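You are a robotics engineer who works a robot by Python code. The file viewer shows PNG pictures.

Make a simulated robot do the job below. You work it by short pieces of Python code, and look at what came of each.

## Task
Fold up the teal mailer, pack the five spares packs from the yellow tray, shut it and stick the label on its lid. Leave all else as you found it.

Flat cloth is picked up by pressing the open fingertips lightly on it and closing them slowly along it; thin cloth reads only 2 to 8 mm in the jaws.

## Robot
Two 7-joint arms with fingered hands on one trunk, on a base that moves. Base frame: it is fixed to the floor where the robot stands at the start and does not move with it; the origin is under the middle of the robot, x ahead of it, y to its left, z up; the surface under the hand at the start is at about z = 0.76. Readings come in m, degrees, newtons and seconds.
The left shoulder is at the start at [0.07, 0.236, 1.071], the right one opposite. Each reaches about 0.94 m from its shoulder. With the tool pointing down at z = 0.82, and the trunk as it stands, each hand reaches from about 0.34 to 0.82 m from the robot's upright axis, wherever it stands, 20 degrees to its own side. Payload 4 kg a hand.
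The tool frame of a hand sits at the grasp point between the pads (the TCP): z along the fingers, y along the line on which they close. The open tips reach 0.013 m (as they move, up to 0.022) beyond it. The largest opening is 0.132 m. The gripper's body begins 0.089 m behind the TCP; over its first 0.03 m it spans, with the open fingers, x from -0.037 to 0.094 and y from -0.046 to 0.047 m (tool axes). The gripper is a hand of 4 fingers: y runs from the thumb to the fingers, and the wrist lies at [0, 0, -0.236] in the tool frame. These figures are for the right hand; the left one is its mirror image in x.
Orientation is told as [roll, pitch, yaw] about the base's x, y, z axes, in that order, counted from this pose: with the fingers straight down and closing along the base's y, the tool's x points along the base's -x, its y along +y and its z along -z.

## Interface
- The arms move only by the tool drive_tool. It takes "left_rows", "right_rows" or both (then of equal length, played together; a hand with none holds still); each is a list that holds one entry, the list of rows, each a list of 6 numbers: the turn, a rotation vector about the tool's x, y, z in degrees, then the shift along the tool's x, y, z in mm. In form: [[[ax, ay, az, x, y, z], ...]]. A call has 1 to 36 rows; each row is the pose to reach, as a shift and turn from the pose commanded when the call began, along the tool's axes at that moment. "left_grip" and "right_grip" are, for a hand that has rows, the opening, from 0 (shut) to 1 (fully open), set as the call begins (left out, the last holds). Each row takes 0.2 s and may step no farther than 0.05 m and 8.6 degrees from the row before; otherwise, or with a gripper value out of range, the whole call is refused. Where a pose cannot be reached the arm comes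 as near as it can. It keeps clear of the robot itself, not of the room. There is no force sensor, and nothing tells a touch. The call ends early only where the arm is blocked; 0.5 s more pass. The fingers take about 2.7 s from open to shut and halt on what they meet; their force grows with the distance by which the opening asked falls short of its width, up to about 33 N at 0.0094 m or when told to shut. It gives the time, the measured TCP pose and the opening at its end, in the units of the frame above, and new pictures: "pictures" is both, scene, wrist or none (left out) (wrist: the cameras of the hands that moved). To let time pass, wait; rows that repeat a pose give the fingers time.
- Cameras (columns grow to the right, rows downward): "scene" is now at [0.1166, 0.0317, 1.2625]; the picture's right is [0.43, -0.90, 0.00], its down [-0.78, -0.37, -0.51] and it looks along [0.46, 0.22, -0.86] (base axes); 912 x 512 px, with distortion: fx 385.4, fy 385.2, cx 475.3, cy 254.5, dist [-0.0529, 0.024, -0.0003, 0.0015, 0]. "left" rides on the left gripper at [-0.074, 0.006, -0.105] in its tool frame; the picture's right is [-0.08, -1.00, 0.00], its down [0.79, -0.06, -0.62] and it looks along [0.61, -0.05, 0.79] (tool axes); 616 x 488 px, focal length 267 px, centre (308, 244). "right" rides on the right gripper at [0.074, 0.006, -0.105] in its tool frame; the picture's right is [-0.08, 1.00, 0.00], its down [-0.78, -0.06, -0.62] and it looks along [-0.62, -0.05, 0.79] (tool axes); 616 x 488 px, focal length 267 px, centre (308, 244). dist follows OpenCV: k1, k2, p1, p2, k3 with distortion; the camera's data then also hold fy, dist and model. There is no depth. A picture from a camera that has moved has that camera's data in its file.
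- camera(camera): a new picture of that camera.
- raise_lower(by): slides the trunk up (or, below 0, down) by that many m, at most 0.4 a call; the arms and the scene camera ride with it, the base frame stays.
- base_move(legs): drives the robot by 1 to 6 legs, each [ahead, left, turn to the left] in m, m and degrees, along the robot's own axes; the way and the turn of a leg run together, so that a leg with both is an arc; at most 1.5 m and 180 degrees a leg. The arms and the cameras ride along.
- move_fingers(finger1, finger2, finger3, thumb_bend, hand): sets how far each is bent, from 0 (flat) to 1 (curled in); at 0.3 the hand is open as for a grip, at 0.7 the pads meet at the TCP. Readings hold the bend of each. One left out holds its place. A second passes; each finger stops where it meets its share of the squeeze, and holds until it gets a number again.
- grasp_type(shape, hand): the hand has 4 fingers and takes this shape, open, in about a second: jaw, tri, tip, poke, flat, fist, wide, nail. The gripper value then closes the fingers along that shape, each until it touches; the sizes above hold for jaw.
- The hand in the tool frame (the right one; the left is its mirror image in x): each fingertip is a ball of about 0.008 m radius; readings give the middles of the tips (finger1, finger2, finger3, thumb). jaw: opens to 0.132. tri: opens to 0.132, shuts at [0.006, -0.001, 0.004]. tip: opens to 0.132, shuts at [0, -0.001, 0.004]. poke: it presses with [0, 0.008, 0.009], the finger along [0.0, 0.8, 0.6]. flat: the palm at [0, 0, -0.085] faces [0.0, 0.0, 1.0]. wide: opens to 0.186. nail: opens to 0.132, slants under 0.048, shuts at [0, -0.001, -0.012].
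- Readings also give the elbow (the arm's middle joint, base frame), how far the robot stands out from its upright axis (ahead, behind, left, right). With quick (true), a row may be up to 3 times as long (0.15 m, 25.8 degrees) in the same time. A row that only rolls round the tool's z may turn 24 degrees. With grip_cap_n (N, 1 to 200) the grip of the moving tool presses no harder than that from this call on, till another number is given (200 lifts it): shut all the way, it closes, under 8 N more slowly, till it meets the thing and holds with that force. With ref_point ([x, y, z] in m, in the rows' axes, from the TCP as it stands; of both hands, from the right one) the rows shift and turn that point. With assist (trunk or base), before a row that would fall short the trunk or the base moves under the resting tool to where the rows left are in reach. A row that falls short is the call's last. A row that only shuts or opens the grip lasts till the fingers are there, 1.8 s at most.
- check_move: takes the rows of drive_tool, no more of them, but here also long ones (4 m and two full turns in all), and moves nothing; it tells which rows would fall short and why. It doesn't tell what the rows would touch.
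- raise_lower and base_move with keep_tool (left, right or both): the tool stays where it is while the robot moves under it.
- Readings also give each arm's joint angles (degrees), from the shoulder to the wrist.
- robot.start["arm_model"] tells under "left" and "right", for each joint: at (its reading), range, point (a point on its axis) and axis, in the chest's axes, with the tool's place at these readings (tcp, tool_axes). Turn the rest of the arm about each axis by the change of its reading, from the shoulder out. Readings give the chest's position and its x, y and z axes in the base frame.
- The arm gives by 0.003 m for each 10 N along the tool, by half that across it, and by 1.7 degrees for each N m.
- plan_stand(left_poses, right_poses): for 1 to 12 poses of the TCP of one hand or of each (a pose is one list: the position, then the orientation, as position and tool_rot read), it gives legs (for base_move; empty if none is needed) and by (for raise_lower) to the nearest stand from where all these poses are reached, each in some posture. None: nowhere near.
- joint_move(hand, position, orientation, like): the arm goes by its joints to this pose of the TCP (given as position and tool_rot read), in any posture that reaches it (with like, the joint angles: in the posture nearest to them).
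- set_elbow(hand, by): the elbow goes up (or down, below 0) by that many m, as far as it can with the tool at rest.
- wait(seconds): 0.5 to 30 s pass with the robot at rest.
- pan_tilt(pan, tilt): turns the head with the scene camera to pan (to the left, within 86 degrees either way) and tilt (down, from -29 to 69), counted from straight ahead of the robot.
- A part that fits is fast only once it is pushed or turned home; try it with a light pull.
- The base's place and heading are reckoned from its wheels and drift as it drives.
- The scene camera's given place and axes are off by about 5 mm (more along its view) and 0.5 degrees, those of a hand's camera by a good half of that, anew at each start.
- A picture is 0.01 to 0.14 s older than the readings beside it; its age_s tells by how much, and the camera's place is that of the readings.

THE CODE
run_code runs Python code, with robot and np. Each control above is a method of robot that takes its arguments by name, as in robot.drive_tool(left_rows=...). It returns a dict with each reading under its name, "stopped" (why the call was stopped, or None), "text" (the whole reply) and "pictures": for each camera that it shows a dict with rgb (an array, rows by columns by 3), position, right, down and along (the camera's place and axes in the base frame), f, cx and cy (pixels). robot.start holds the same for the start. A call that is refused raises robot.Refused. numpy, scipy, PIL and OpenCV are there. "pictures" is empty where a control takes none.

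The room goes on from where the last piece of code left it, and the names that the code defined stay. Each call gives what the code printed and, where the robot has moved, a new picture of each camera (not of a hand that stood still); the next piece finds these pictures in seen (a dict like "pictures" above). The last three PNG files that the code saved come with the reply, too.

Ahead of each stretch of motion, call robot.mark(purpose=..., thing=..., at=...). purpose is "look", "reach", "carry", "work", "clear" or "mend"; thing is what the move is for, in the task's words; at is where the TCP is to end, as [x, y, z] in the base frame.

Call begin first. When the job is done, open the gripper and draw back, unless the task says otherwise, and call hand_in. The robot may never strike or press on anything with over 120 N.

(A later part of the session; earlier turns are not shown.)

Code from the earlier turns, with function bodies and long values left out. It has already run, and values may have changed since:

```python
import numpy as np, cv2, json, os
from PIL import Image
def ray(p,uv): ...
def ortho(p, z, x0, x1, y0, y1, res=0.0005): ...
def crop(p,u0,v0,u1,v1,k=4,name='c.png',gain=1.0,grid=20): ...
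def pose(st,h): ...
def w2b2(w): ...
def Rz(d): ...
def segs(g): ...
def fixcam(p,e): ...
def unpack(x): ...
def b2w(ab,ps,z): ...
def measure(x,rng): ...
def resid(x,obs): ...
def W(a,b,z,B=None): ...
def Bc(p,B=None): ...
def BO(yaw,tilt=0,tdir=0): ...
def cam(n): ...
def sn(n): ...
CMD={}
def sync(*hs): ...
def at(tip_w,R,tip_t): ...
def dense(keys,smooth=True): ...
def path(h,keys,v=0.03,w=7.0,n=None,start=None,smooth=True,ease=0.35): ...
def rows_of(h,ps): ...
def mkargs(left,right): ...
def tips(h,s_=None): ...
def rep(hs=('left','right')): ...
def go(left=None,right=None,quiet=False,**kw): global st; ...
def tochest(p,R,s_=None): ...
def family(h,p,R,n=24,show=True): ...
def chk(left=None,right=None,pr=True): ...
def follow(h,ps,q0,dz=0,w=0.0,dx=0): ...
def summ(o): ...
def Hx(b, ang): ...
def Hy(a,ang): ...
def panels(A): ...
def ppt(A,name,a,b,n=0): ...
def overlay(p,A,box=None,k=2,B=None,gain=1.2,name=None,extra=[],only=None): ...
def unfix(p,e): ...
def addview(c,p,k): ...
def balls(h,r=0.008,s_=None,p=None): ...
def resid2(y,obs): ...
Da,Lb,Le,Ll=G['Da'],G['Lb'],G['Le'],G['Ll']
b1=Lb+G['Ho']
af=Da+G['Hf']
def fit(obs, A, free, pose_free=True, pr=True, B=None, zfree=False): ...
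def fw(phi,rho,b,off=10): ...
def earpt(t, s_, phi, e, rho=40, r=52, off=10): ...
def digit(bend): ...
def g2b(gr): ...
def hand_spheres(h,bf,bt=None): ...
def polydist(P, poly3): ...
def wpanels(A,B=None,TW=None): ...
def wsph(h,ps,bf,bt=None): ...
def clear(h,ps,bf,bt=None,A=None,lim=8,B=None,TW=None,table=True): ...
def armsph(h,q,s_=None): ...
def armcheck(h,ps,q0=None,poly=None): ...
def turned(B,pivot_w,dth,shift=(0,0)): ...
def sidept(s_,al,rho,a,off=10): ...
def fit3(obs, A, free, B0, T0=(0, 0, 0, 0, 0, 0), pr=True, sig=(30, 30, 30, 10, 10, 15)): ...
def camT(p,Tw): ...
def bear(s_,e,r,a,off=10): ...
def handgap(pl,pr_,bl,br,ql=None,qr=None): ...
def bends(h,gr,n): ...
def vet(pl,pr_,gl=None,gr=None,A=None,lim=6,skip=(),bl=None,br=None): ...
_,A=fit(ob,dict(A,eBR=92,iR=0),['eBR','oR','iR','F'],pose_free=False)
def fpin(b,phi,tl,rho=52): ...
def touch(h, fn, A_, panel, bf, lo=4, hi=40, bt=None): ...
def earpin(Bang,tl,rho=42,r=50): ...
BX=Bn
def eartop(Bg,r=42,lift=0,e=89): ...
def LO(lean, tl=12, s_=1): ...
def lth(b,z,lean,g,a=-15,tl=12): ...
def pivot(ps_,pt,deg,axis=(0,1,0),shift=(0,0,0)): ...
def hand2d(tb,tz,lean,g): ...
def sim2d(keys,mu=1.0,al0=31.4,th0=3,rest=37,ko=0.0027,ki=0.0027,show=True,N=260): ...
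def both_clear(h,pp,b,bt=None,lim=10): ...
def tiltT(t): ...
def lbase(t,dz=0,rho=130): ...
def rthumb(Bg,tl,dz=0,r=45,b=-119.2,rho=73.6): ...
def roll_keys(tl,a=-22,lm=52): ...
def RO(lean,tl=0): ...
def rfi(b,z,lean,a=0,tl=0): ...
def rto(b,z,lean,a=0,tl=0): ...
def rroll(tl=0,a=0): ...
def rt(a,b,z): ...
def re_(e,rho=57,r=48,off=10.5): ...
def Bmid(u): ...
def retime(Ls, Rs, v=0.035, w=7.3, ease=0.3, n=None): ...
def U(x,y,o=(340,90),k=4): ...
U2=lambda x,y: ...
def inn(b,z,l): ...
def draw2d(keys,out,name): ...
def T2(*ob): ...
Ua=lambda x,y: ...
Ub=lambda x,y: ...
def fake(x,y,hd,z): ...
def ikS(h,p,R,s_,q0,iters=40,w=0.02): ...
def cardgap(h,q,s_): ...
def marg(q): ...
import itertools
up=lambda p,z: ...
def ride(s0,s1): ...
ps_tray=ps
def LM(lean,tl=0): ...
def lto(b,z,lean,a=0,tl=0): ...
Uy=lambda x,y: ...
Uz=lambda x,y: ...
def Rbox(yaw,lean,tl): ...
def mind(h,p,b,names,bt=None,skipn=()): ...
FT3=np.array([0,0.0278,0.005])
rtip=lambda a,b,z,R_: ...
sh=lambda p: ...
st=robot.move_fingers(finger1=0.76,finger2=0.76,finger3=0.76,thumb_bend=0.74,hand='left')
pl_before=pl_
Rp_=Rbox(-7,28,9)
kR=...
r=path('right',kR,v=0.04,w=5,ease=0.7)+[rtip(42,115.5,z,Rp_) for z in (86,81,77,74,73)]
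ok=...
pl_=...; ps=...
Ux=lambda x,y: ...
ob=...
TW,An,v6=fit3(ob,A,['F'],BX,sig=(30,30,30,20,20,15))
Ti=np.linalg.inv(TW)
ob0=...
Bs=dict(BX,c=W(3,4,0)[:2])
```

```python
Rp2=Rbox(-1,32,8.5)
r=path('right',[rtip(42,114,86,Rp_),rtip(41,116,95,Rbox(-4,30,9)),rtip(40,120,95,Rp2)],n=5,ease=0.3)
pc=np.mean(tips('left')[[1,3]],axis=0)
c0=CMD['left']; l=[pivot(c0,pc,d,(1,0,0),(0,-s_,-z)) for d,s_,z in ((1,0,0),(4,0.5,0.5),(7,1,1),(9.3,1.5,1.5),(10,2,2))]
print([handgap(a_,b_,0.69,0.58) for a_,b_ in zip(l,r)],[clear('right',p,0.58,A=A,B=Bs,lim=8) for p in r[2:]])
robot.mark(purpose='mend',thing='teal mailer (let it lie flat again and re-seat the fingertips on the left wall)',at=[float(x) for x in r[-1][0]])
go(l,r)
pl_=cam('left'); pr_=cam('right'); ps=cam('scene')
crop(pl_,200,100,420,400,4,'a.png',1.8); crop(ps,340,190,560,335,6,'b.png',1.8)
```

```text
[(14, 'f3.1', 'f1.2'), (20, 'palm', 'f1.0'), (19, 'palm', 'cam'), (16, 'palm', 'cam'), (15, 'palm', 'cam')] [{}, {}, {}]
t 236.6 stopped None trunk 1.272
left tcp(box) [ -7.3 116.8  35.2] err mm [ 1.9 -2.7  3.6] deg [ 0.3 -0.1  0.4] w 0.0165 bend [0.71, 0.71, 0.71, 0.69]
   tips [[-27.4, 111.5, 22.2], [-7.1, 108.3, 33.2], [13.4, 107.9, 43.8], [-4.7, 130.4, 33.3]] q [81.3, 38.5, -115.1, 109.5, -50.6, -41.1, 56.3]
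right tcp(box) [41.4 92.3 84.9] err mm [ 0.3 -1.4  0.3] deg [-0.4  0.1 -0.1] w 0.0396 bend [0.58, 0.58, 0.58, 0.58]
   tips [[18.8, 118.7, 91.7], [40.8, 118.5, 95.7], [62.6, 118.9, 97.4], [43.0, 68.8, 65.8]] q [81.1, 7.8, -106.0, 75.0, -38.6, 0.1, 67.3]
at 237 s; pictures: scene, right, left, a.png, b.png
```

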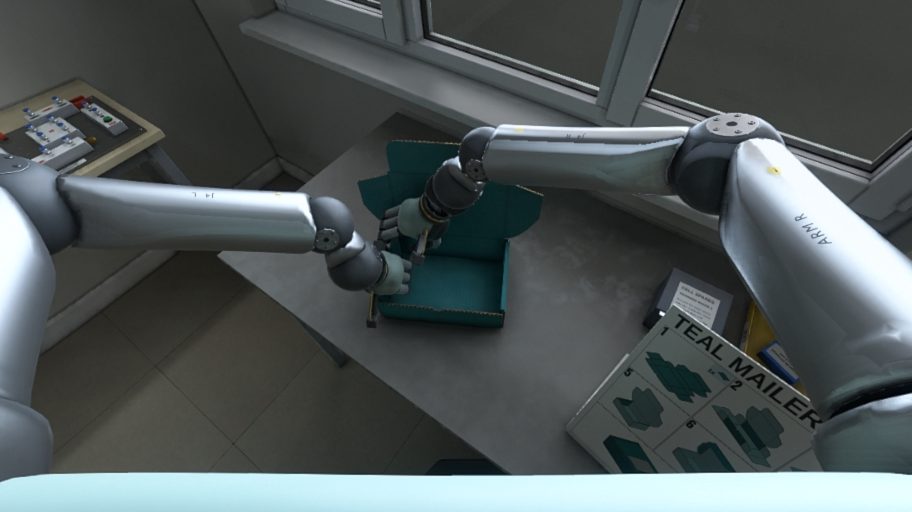

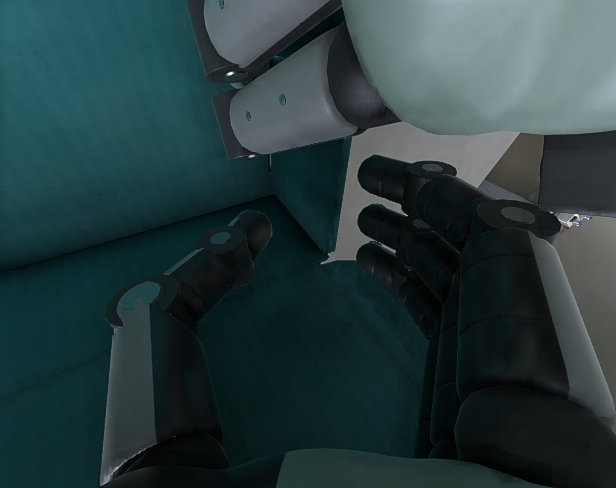

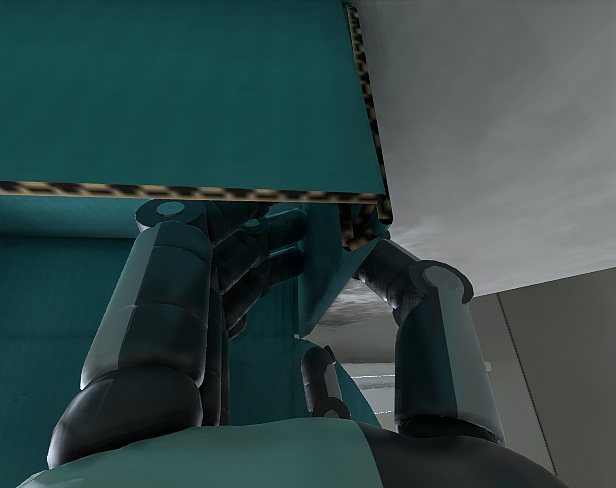

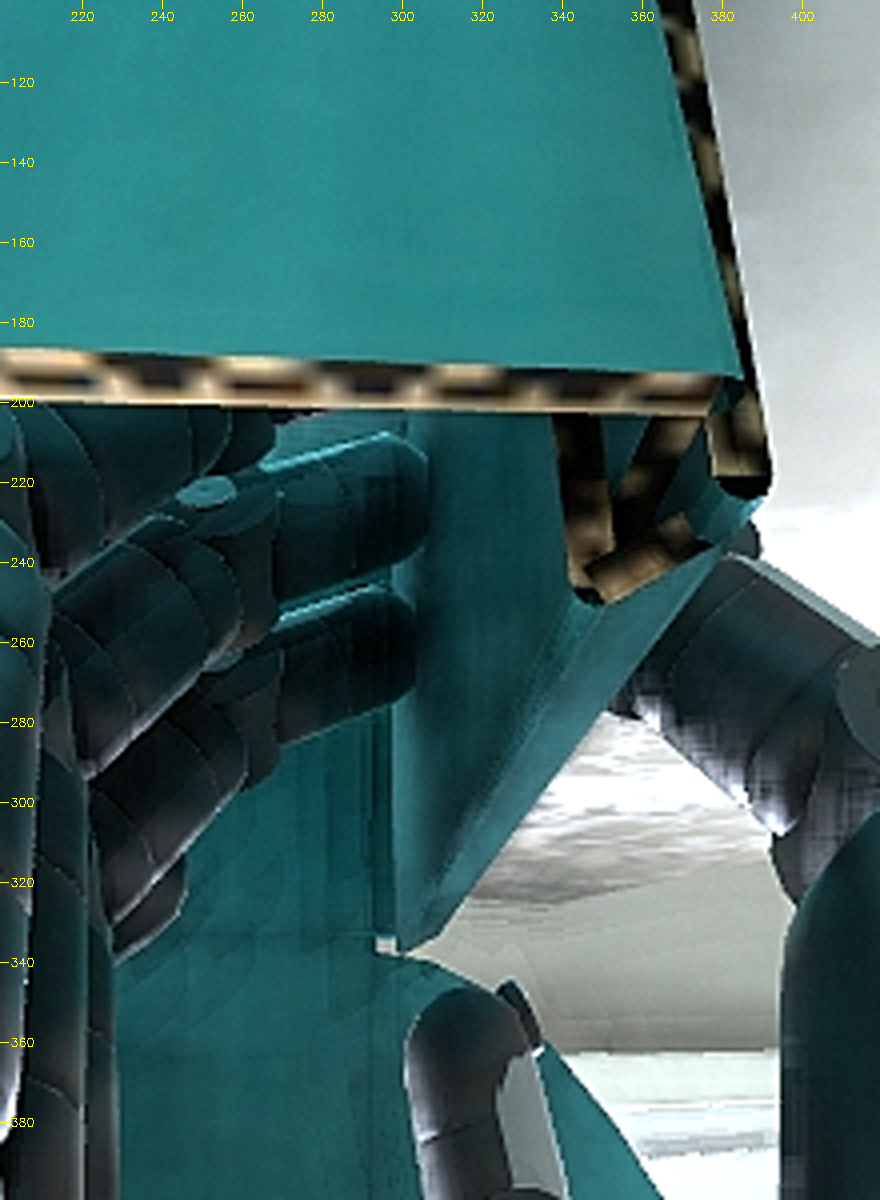

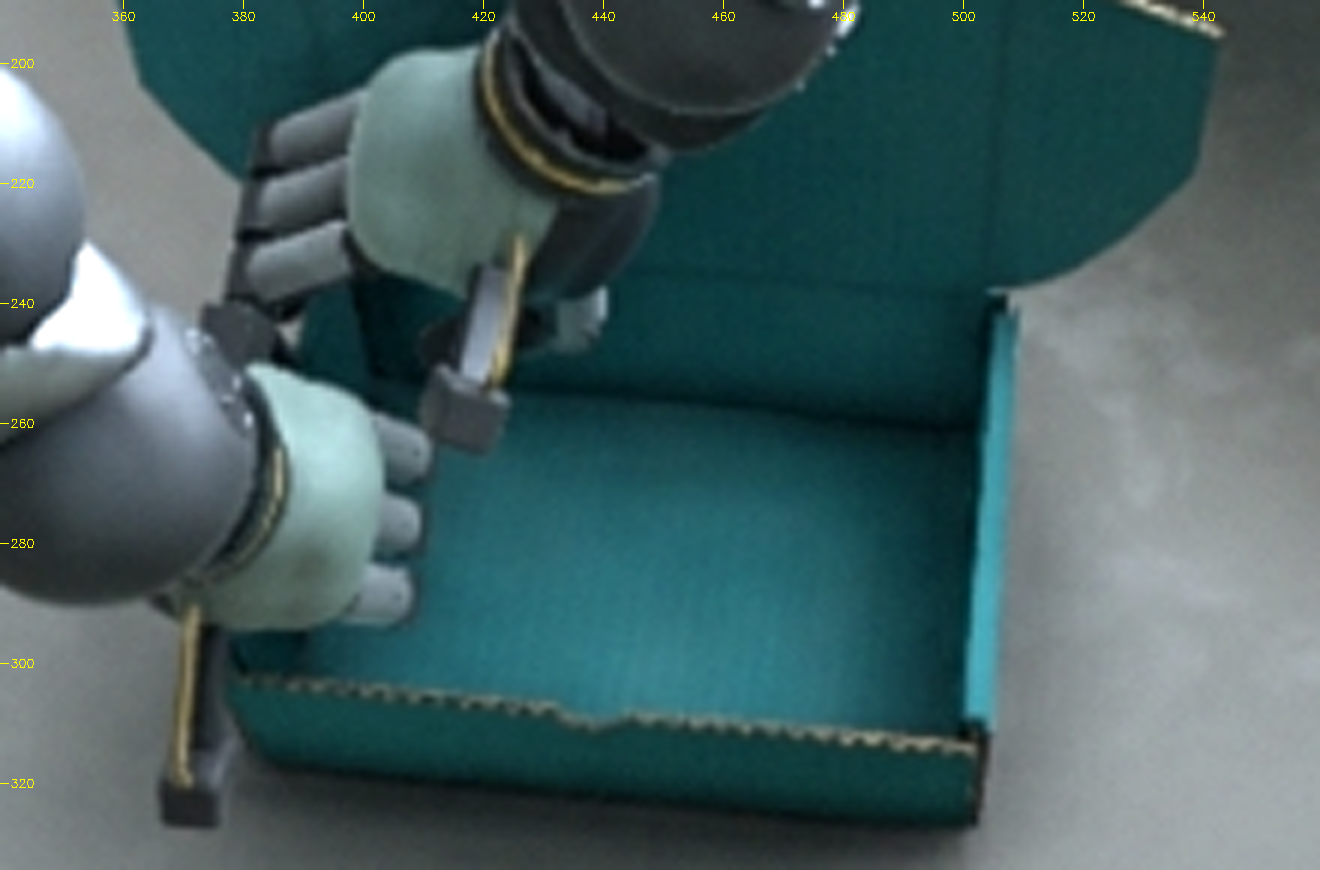

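```python
ob=[(ps,'F',(-af,Le),Ux(234,679)),(ps,'F',(-af,-Le),Ux(978,748)),(ps,'base',(-Da-1.5,-Lb-1,-1),Ux(977,826)),(ps,'base',((-Da-1.5,-100,-1),(-Da-1.5,100,-1)),Ux(320,770)),
(ps,'base',((Da-1.5,-100,1.5),(Da-1.5,100,1.5)),Ux(560,395)),(ps,'base',((Da-1.5,-100,1.5),(Da-1.5,100,1.5)),Ux(950,430)),(ps,'oR',(Da+1,-b1),Ux(1014,312)),
(pl_,'F',((-af,60),(-af,110)),(20,188)),(pl_,'F',((-af,60),(-af,110)),(360,198)),(pl_,'oL',(-Da-1,b1),(384,219)),(pl_,'oL',(-Da-1,Lb),(352,6)),(pl_,'oL',(Da+1,b1),(307,333))]
TW,An,v6=fit3(ob,A,['F'],BX,sig=(30,30,30,20,20,15))
B2,A2=fit(ob,A,['F'])
print(B2)
for h in ('left','right'): print(h,np.round([Bc(t,B=B2) for t in tips(h)],1).tolist())
overlay(pr_,A,(230,110,430,300),5,B=B2,name='a.png',gain=3,only=['oL','iL','B','base','wL'])
crop(pr_,230,110,430,300,5,'b.png',3.5)
```

```text
pose [-5.   5.1 -1.1  0.5 -0.3 -4.6] {'F': 85.0} res [-4.9 -2.9 -3.4 -0.7 -3.   0.4  2.1  1.6  1.  -1.4 -0.7 -2.3  1.8  0.2  0.2 -1.4 -0.5 -0.1 -0.2]
shift(box mm) [-5.7  4.4] dth -4.63 dz -0.0 {'F': 84.4} res [-5.1 -2.6 -3.3 -0.7 -2.6  0.3  2.   1.5  1.1 -1.2 -1.1 -1.   0.9  0.4  2.1 -3.2 -1.8 -0.4 -0.7]
{'c': array([0.4749, 0.0509]), 'th': np.float64(27.886368925295113), 'z': np.float64(0.7630000055712525)}
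left [[-30.3, 105.0, 22.2], [-9.8, 103.5, 33.2], [10.7, 104.7, 43.8], [-9.1, 125.7, 33.3]]
right [[15.2, 115.9, 91.7], [37.1, 117.5, 95.7], [58.8, 119.7, 97.4], [43.4, 68.2, 65.8]]
at 237 s; pictures: a.png, b.png
```

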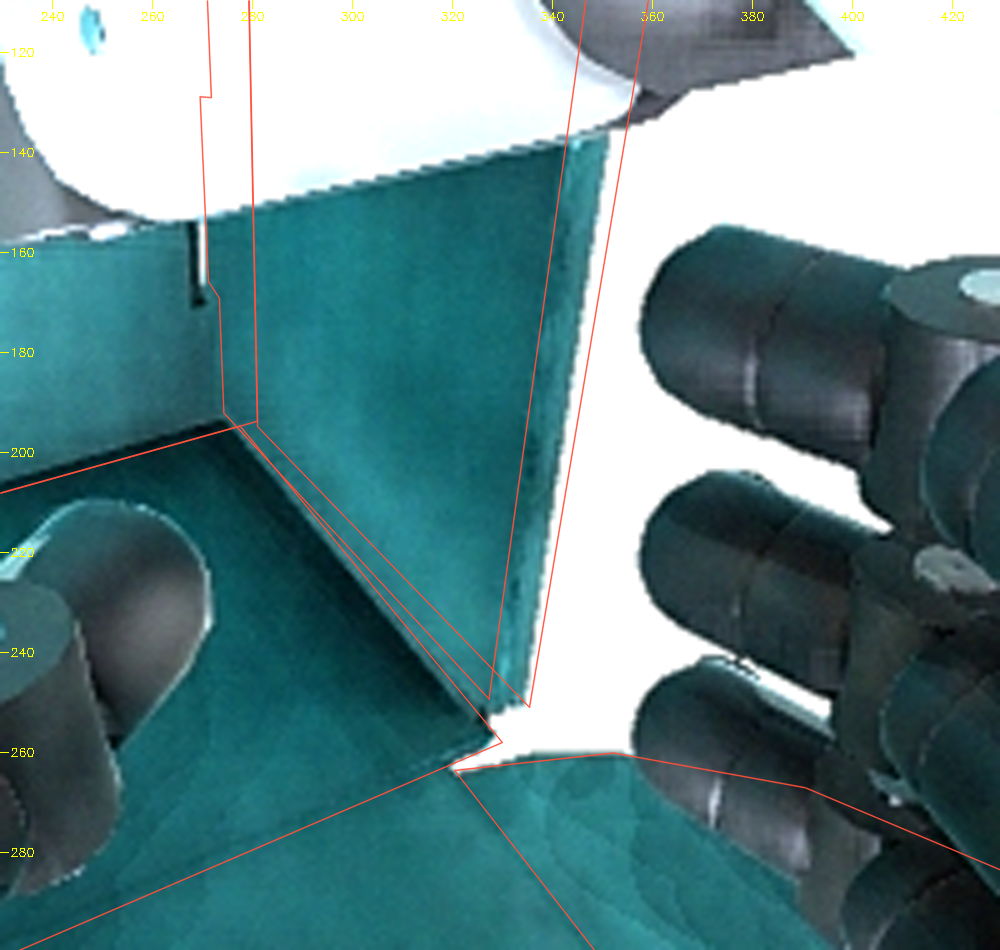

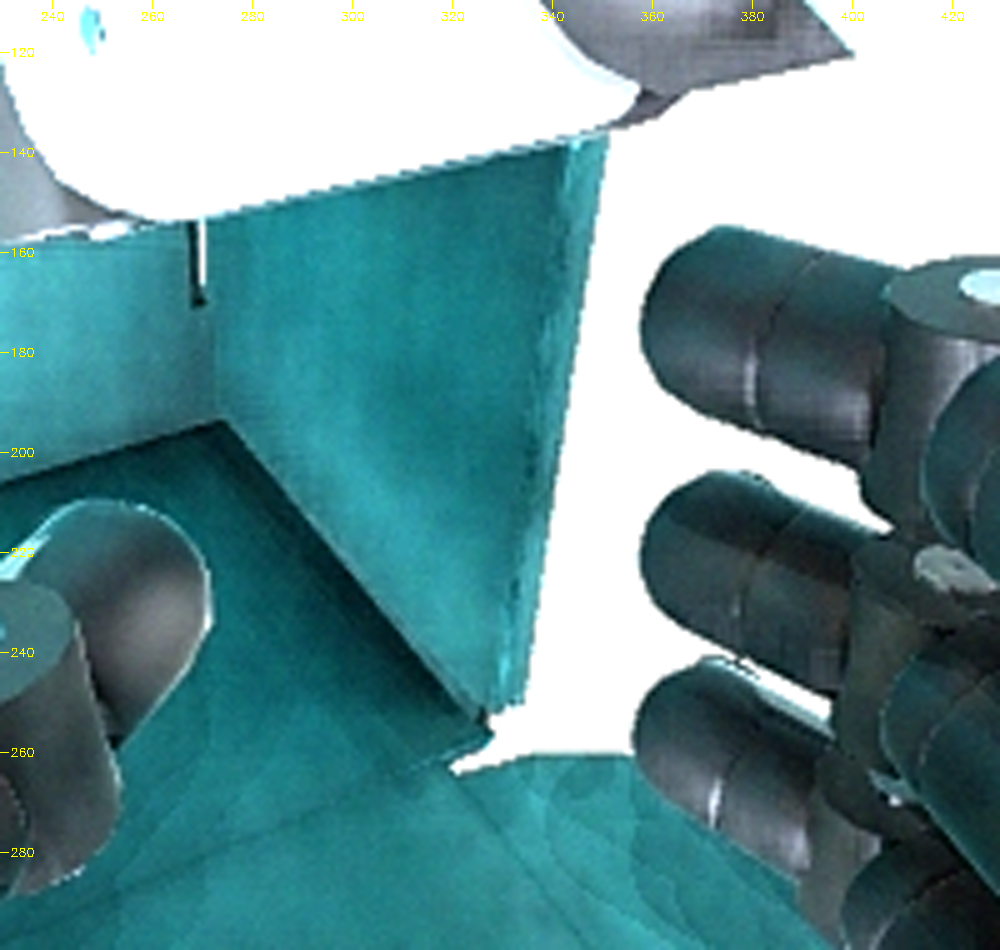

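```python
BX.update(B2); BX['c']=W(0,-1,0)[:2]
c0=CMD['right']
mv=lambda p,a,b,z:(p[0]+Rz(BX['th'])@np.array([a,b,z])/1000,p[1])
r=[mv(c0,0,b,z) for b,z in ((0.3,-5),(-0.7,-9.5),(-3,-14),(-5.3,-18),(-7,-21),(-7.7,-22.5))]
robot.mark(purpose='work',thing='top of the left side wall of the teal mailer (press it down until the tabs click)',at=[float(x) for x in r[-1][0]])
pl_b=pl_; pr_b=pr_
go(None,r); rep(['left'])
pl_=cam('left'); pr_=cam('right'); ps=cam('scene')
Image.fromarray(np.hstack([crop(pl_b,270,160,410,360,4,None,1.8),crop(pl_,270,160,410,360,4,None,1.8)])).save('a.png'); crop(ps,340,190,560,335,6,'b.png',1.8); crop(pr_,230,110,430,300,5,'c.png',3.5)
```

```text
t 238.3 stopped None trunk 1.2721
right tcp(box) [39.4 88.1 70.1] err mm [-0.   1.9  8. ] deg [ 0.9  0.5 -0.2] w 0.0415 bend [0.55, 0.57, 0.58, 0.58]
   tips [[12.1, 116.8, 81.1], [35.9, 116.2, 83.2], [58.5, 115.9, 83.1], [42.7, 65.2, 50.4]] q [78.9, 8.7, -106.4, 74.0, -36.4, 0.3, 65.3]
t 238.3 stopped None trunk 1.2721
left tcp(box) [-10.7 112.9  35.1] err mm [ 2.  -2.6  3.5] deg [ 0.3 -0.2  0.3] w 0.0165 bend [0.71, 0.71, 0.71, 0.69]
   tips [[-30.3, 105.9, 22.1], [-9.9, 104.4, 33.1], [10.6, 105.6, 43.7], [-9.2, 126.6, 33.2]] q [81.3, 38.4, -115.1, 109.3, -50.5, -41.0, 56.1]
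at 238 s; pictures: scene, right, a.png, b.png, c.png
```

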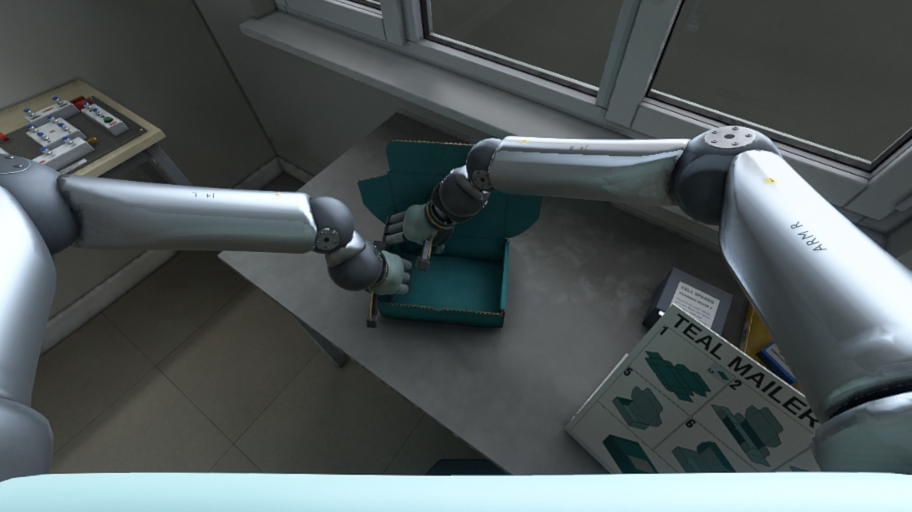

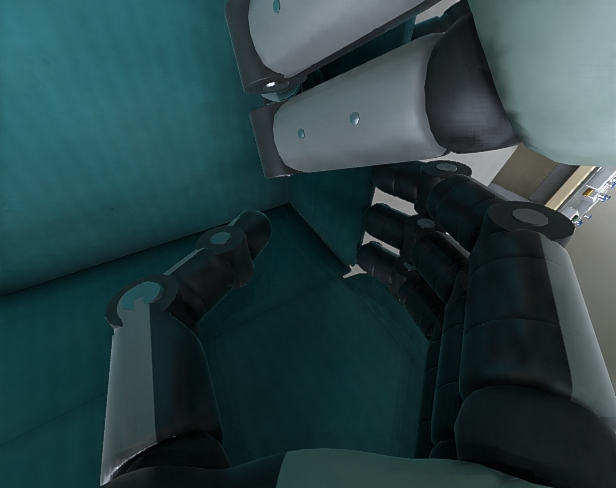

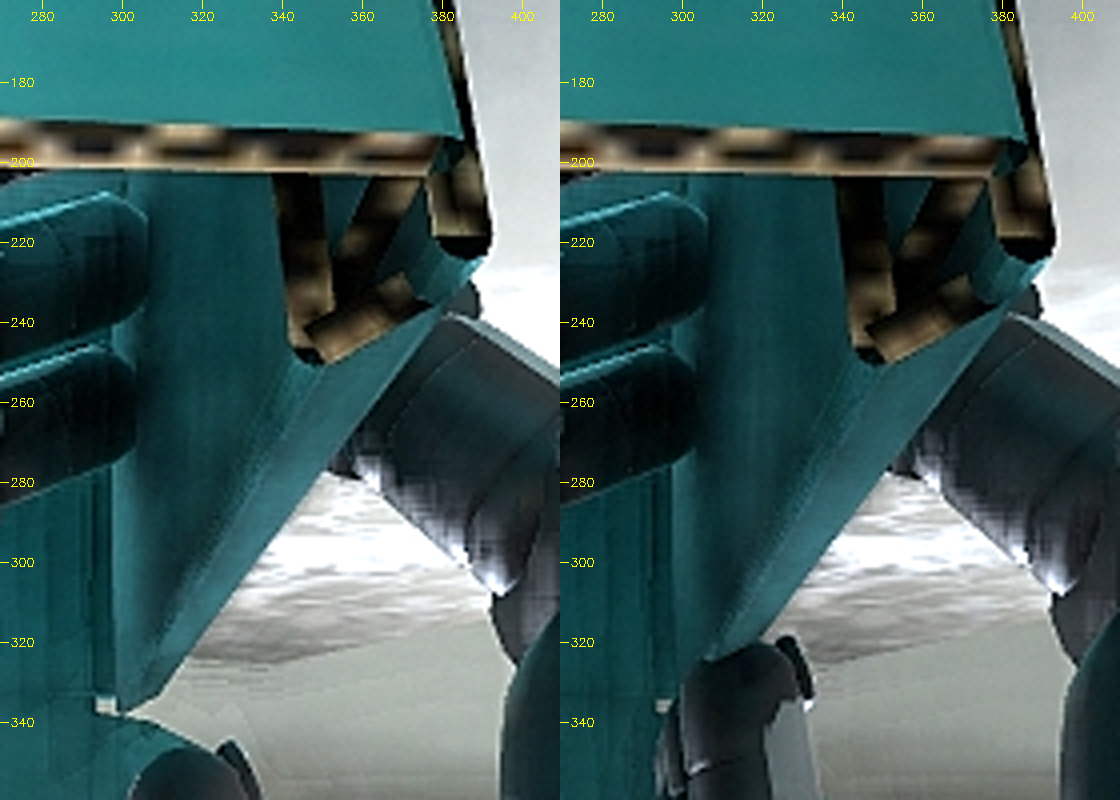

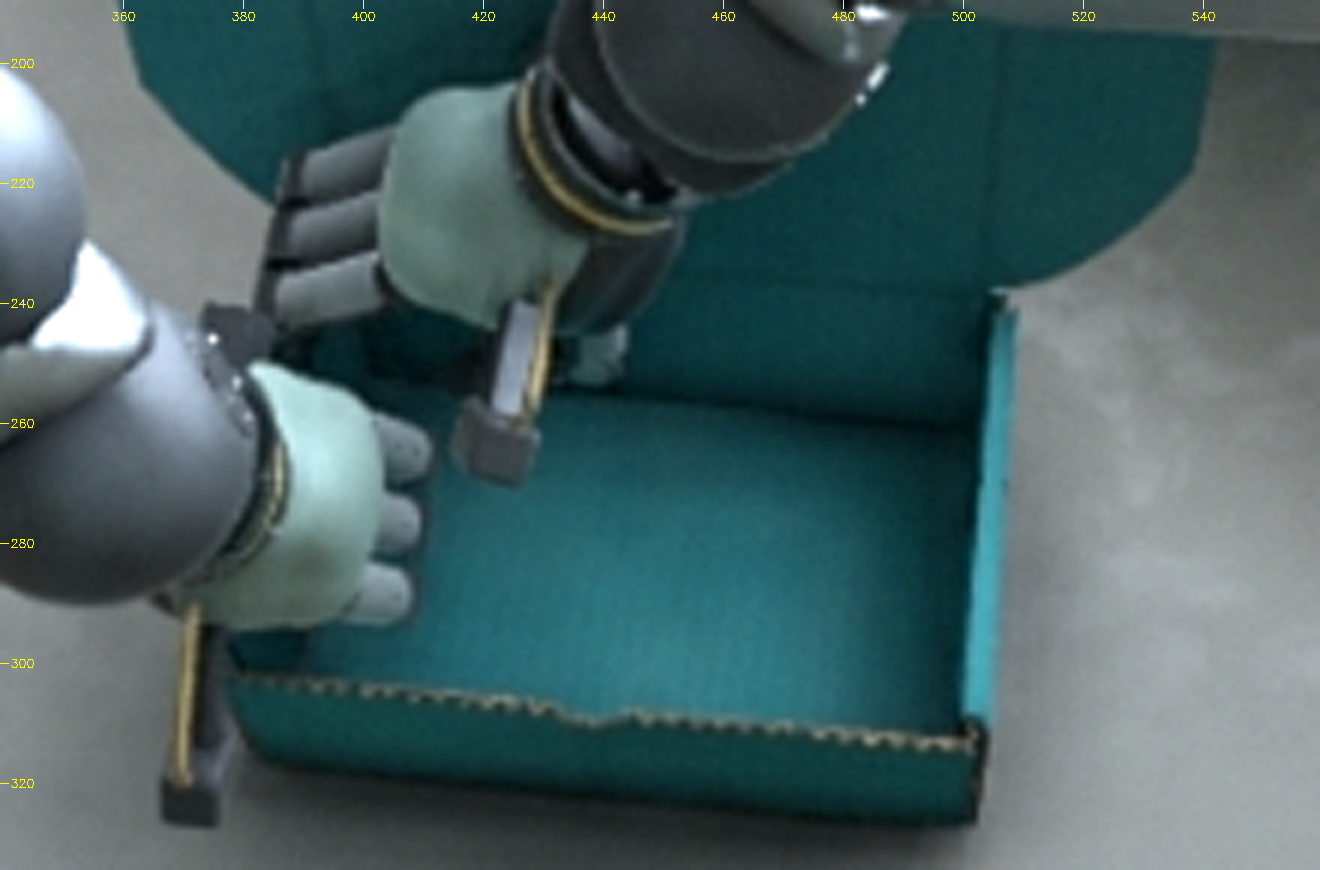

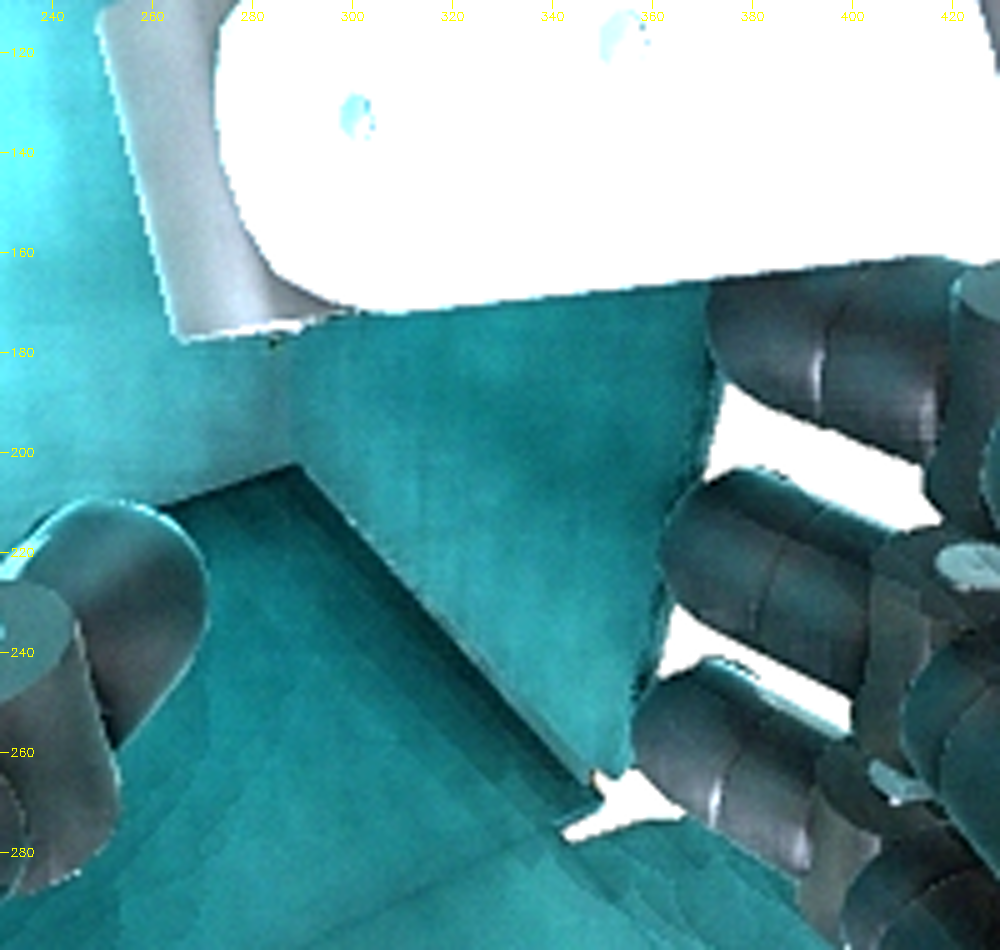

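```python
c0=CMD['left']; l=[mv(c0,0,b,z) for b,z in ((0.7,0),(1.4,0),(2,-0.5),(2,-1),(2,-1))]
pl_b=pl_
robot.mark(purpose='work',thing='left inner wall of the teal mailer (ease the pinch so that the tabs can drop)',at=[float(x) for x in l[-1][0]])
go(l,None,left_grip=0.0,grip_cap_n=12); rep(['right'])
pl_=cam('left'); pr_=cam('right'); ps=cam('scene')
Image.fromarray(np.hstack([crop(pl_b,270,160,410,360,4,None,1.8),crop(pl_,270,160,410,360,4,None,1.8)])).save('a.png'); crop(ps,340,190,560,335,6,'b.png',1.8)
```

```text
t 239.5 stopped None trunk 1.272
left tcp(box) [-11.3 116.   31.9] err mm [ 1.5 -1.5  1.3] deg [ 0.  -0.2  0.3] w 0.0086 bend [0.69, 0.69, 0.69, 0.68]
   tips [[-29.9, 105.2, 17.3], [-9.3, 105.3, 27.4], [11.8, 105.0, 38.3], [-10.7, 128.2, 30.1]] q [81.1, 38.9, -115.3, 109.2, -49.6, -41.0, 55.2]
t 239.5 stopped None trunk 1.272
right tcp(box) [40.9 88.2 71. ] err mm [1.6 2.1 8.9] deg [ 0.9  0.5 -0.3] w 0.0396 bend [0.57, 0.58, 0.58, 0.58]
   tips [[15.2, 114.9, 79.7], [37.8, 113.3, 81.6], [60.1, 116.1, 84.0], [44.3, 65.4, 51.3]] q [78.9, 8.6, -106.3, 74.0, -36.4, 0.4, 65.4]
at 240 s; pictures: scene, left, a.png, b.png
```

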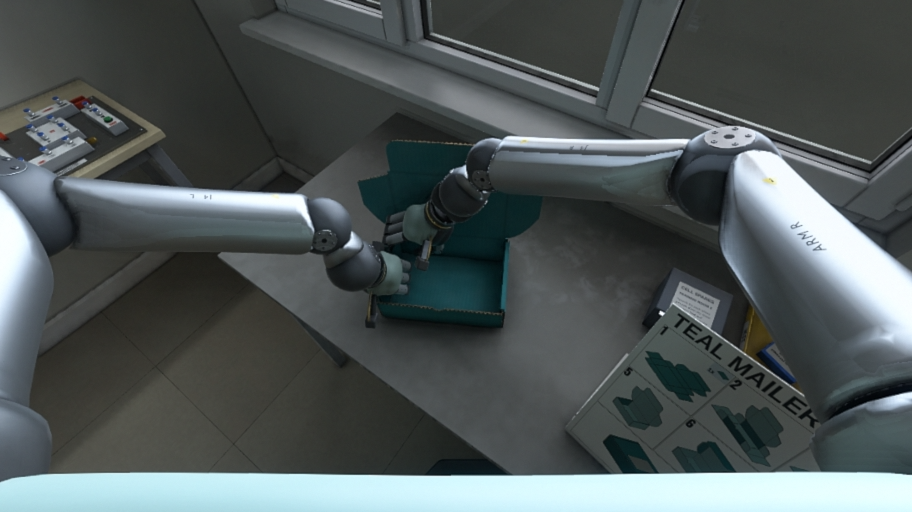

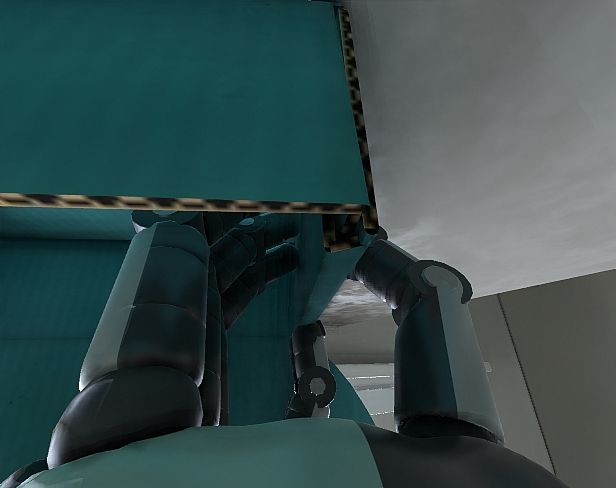

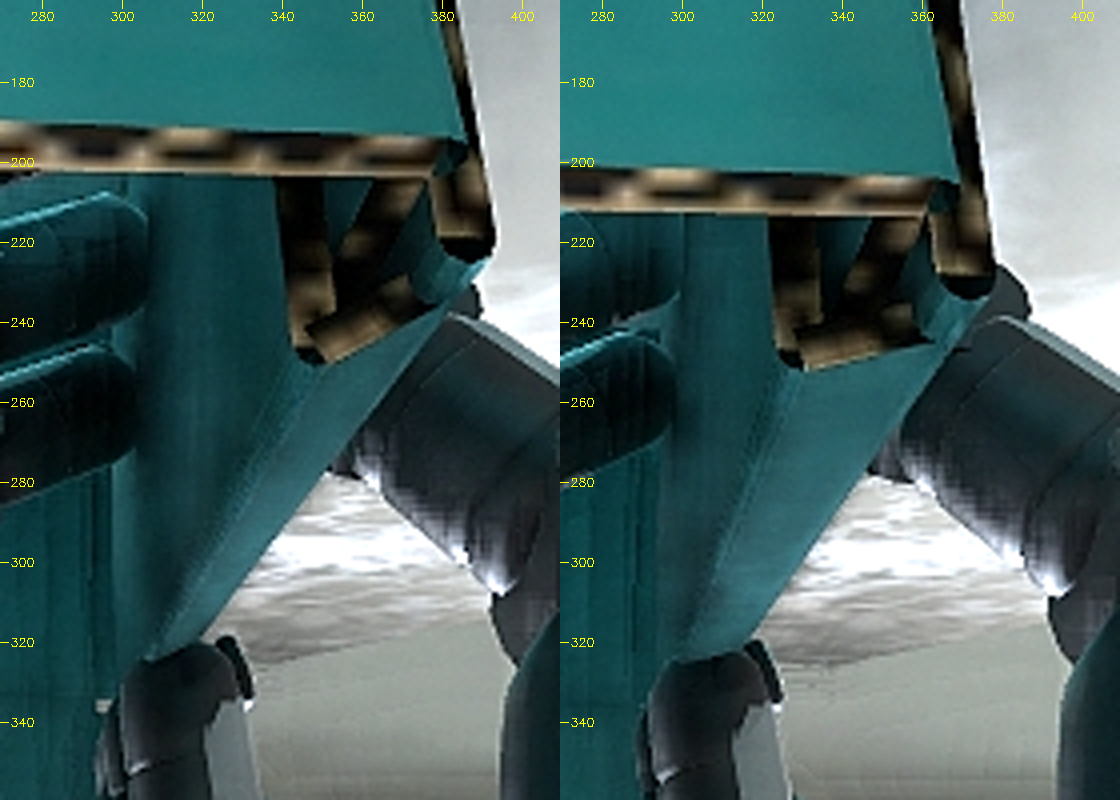

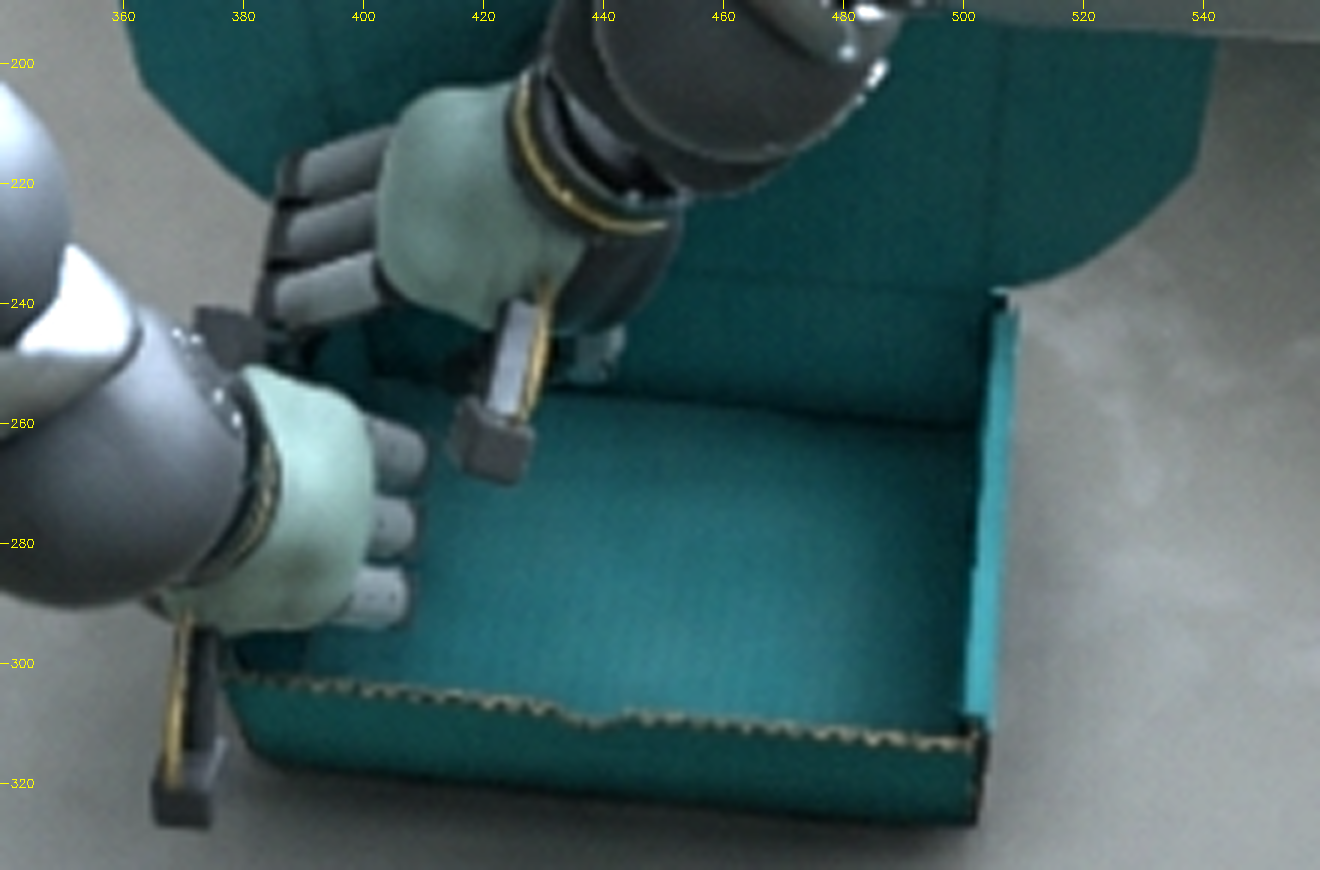

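```python
def striptilt(p,uv_in,uv_out):
    n=Rz(BX['th'])@np.array([1.,0,0]); o=W(-75,0,0); Q=[]
    for uv in (uv_in,uv_out):
        c,v=ray(p,uv); Q.append(Bc(c+v*((o-c)@n)/(v@n)))
    d=Q[0]-Q[1]; return np.round(Q,1).tolist(),round(np.degrees(np.arctan2(d[2],abs(d[1]))),1)
print('before',striptilt(pl_b,(351.5,249.5),(376.5,236)),'now',striptilt(pl_,(331,251.5),(361.5,244)))
c0=CMD['right']; r=[mv(c0,0,b,z) for b,z in ((-0.4,-1.5),(-0.9,-3),(-1.2,-4),(-1.2,-4))]
c1=CMD['left']; l=[c1]*4
robot.mark(purpose='work',thing='top of the left side wall of the teal mailer (press it down until the tabs click)',at=[float(x) for x in r[-1][0]])
pl_b=pl_
go(l,r,left_grip=0.15,grip_cap_n=200)
pl_=cam('left'); pr_=cam('right'); ps=cam('scene')
Image.fromarray(np.hstack([crop(pl_b,270,160,410,360,4,None,1.8),crop(pl_,270,160,410,360,4,None,1.8)])).save('a.png'); crop(ps,340,190,560,335,6,'b.png',1.8)
```

```text
before ([[-75.0, 115.7, 76.5], [-75.0, 120.9, 73.5]], np.float64(29.5)) now ([[-75.0, 113.6, 75.5], [-75.0, 119.5, 73.9]], np.float64(15.7))
t 241.5 stopped None trunk 1.272
left tcp(box) [-11.  116.2  29.6] err mm [ 1.8 -1.3 -1. ] deg [0.1 0.1 0.3] w 0.0202 bend [0.64, 0.64, 0.64, 0.64]
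   tips [[-29.2, 98.5, 13.7], [-7.9, 98.8, 24.7], [11.3, 98.8, 34.3], [-10.1, 135.1, 27.9]] q [80.9, 38.7, -115.3, 108.6, -49.4, -40.7, 54.9]
right tcp(box) [39.6 90.1 70.4] err mm [ 0.3  5.1 12.3] deg [ 1.4  0.8 -0.3] w 0.04 bend [0.57, 0.58, 0.58, 0.58]
   tips [[13.5, 116.4, 80.1], [36.5, 115.1, 81.2], [58.9, 117.8, 83.6], [42.9, 67.4, 50.5]] q [78.6, 8.8, -106.1, 73.9, -36.0, 0.6, 65.2]
at 242 s; pictures: scene, left, a.png, b.png
```

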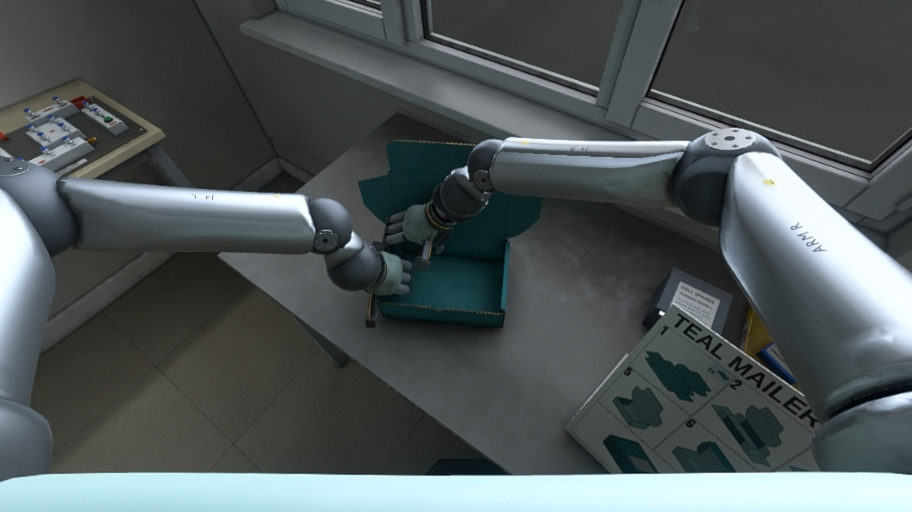

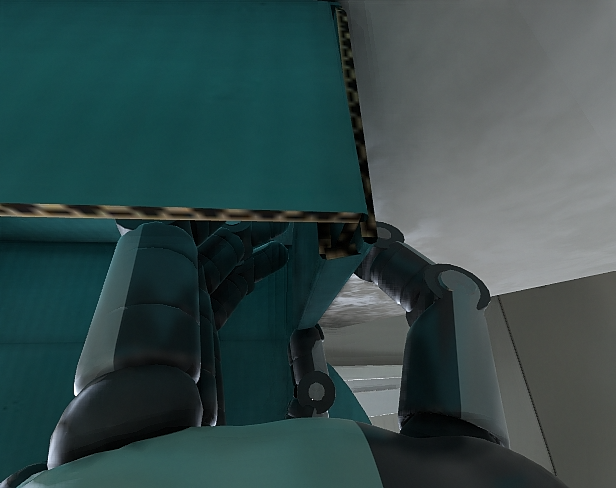

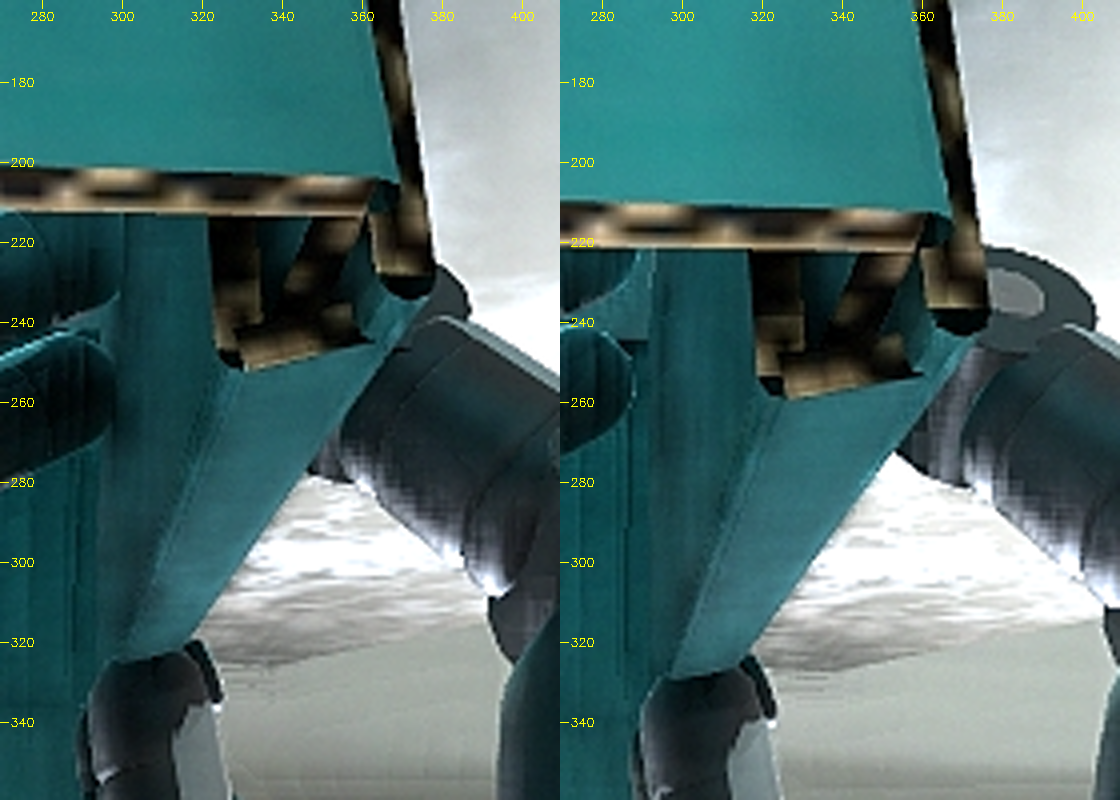

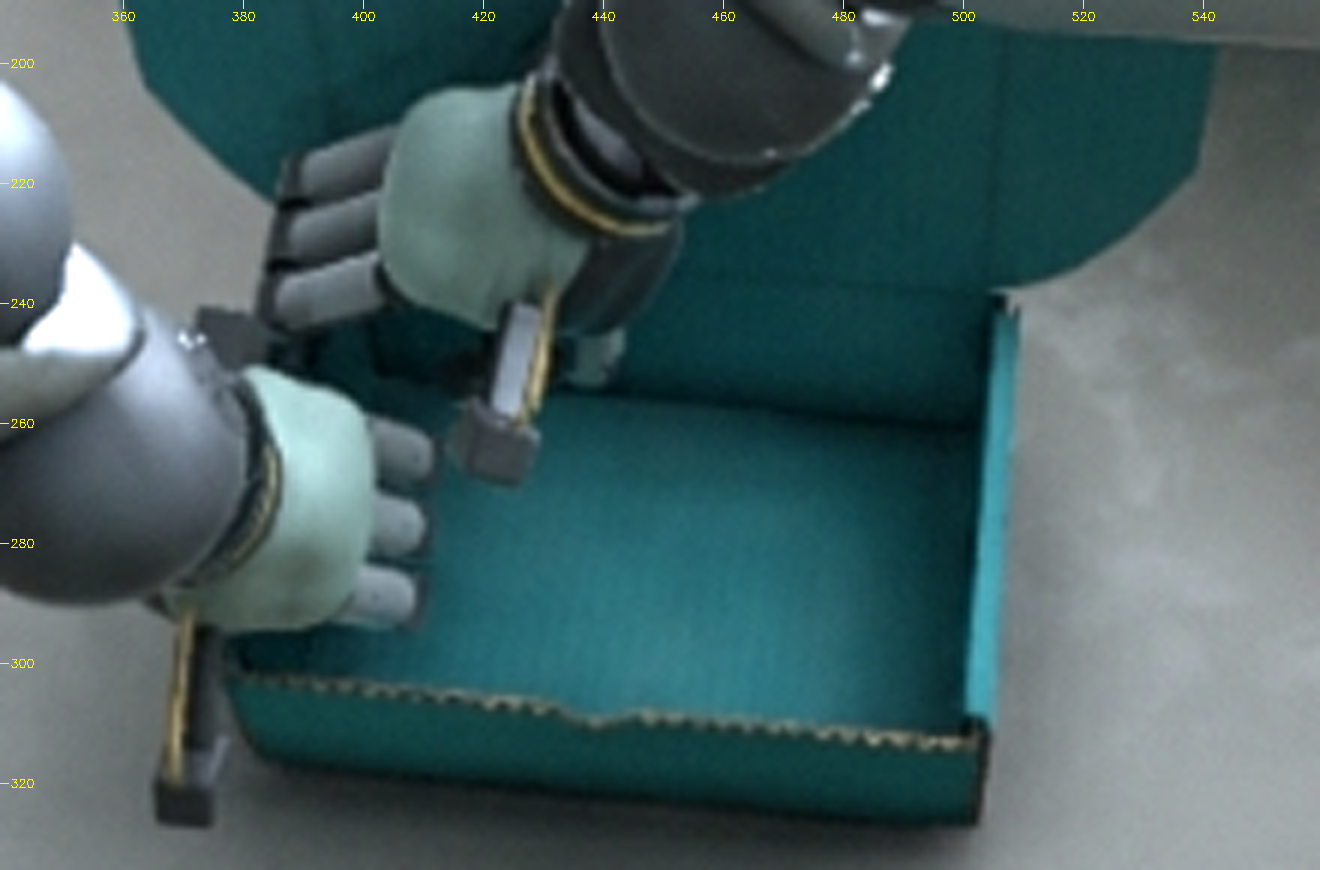

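```python
print(striptilt(pl_,(326.5,258.5),(359,253)))
crop(ps_tray,735,285,912,455,7,'a.png',1.7,10)
o=ortho(ps_tray,0.785,0.52,0.86,-0.80,-0.44,0.0004); o=np.clip(o*1.7,0,255).astype(np.uint8)
for x in np.arange(0.55,0.86,0.05): yy=int((0.86-x)/0.0004); cv2.line(o,(0,yy),(12,yy),(255,255,0),1); cv2.putText(o,'%.2f'%x,(14,yy+4),0,0.4,(255,255,0),1)
for y in np.arange(-0.75,-0.44,0.05): xx=int((-0.44-y)/0.0004); cv2.line(o,(xx,0),(xx,12),(255,255,0),1); cv2.putText(o,'%.2f'%y,(xx-18,24),0,0.4,(255,255,0),1)
Image.fromarray(o).save('b.png'); print(ps_tray['position'])
```

```text
([[-75.0, 111.7, 73.5], [-75.0, 117.7, 72.3]], np.float64(10.9))
[ 0.1799 -0.2316  1.4688]
at 242 s; pictures: a.png, b.png
```

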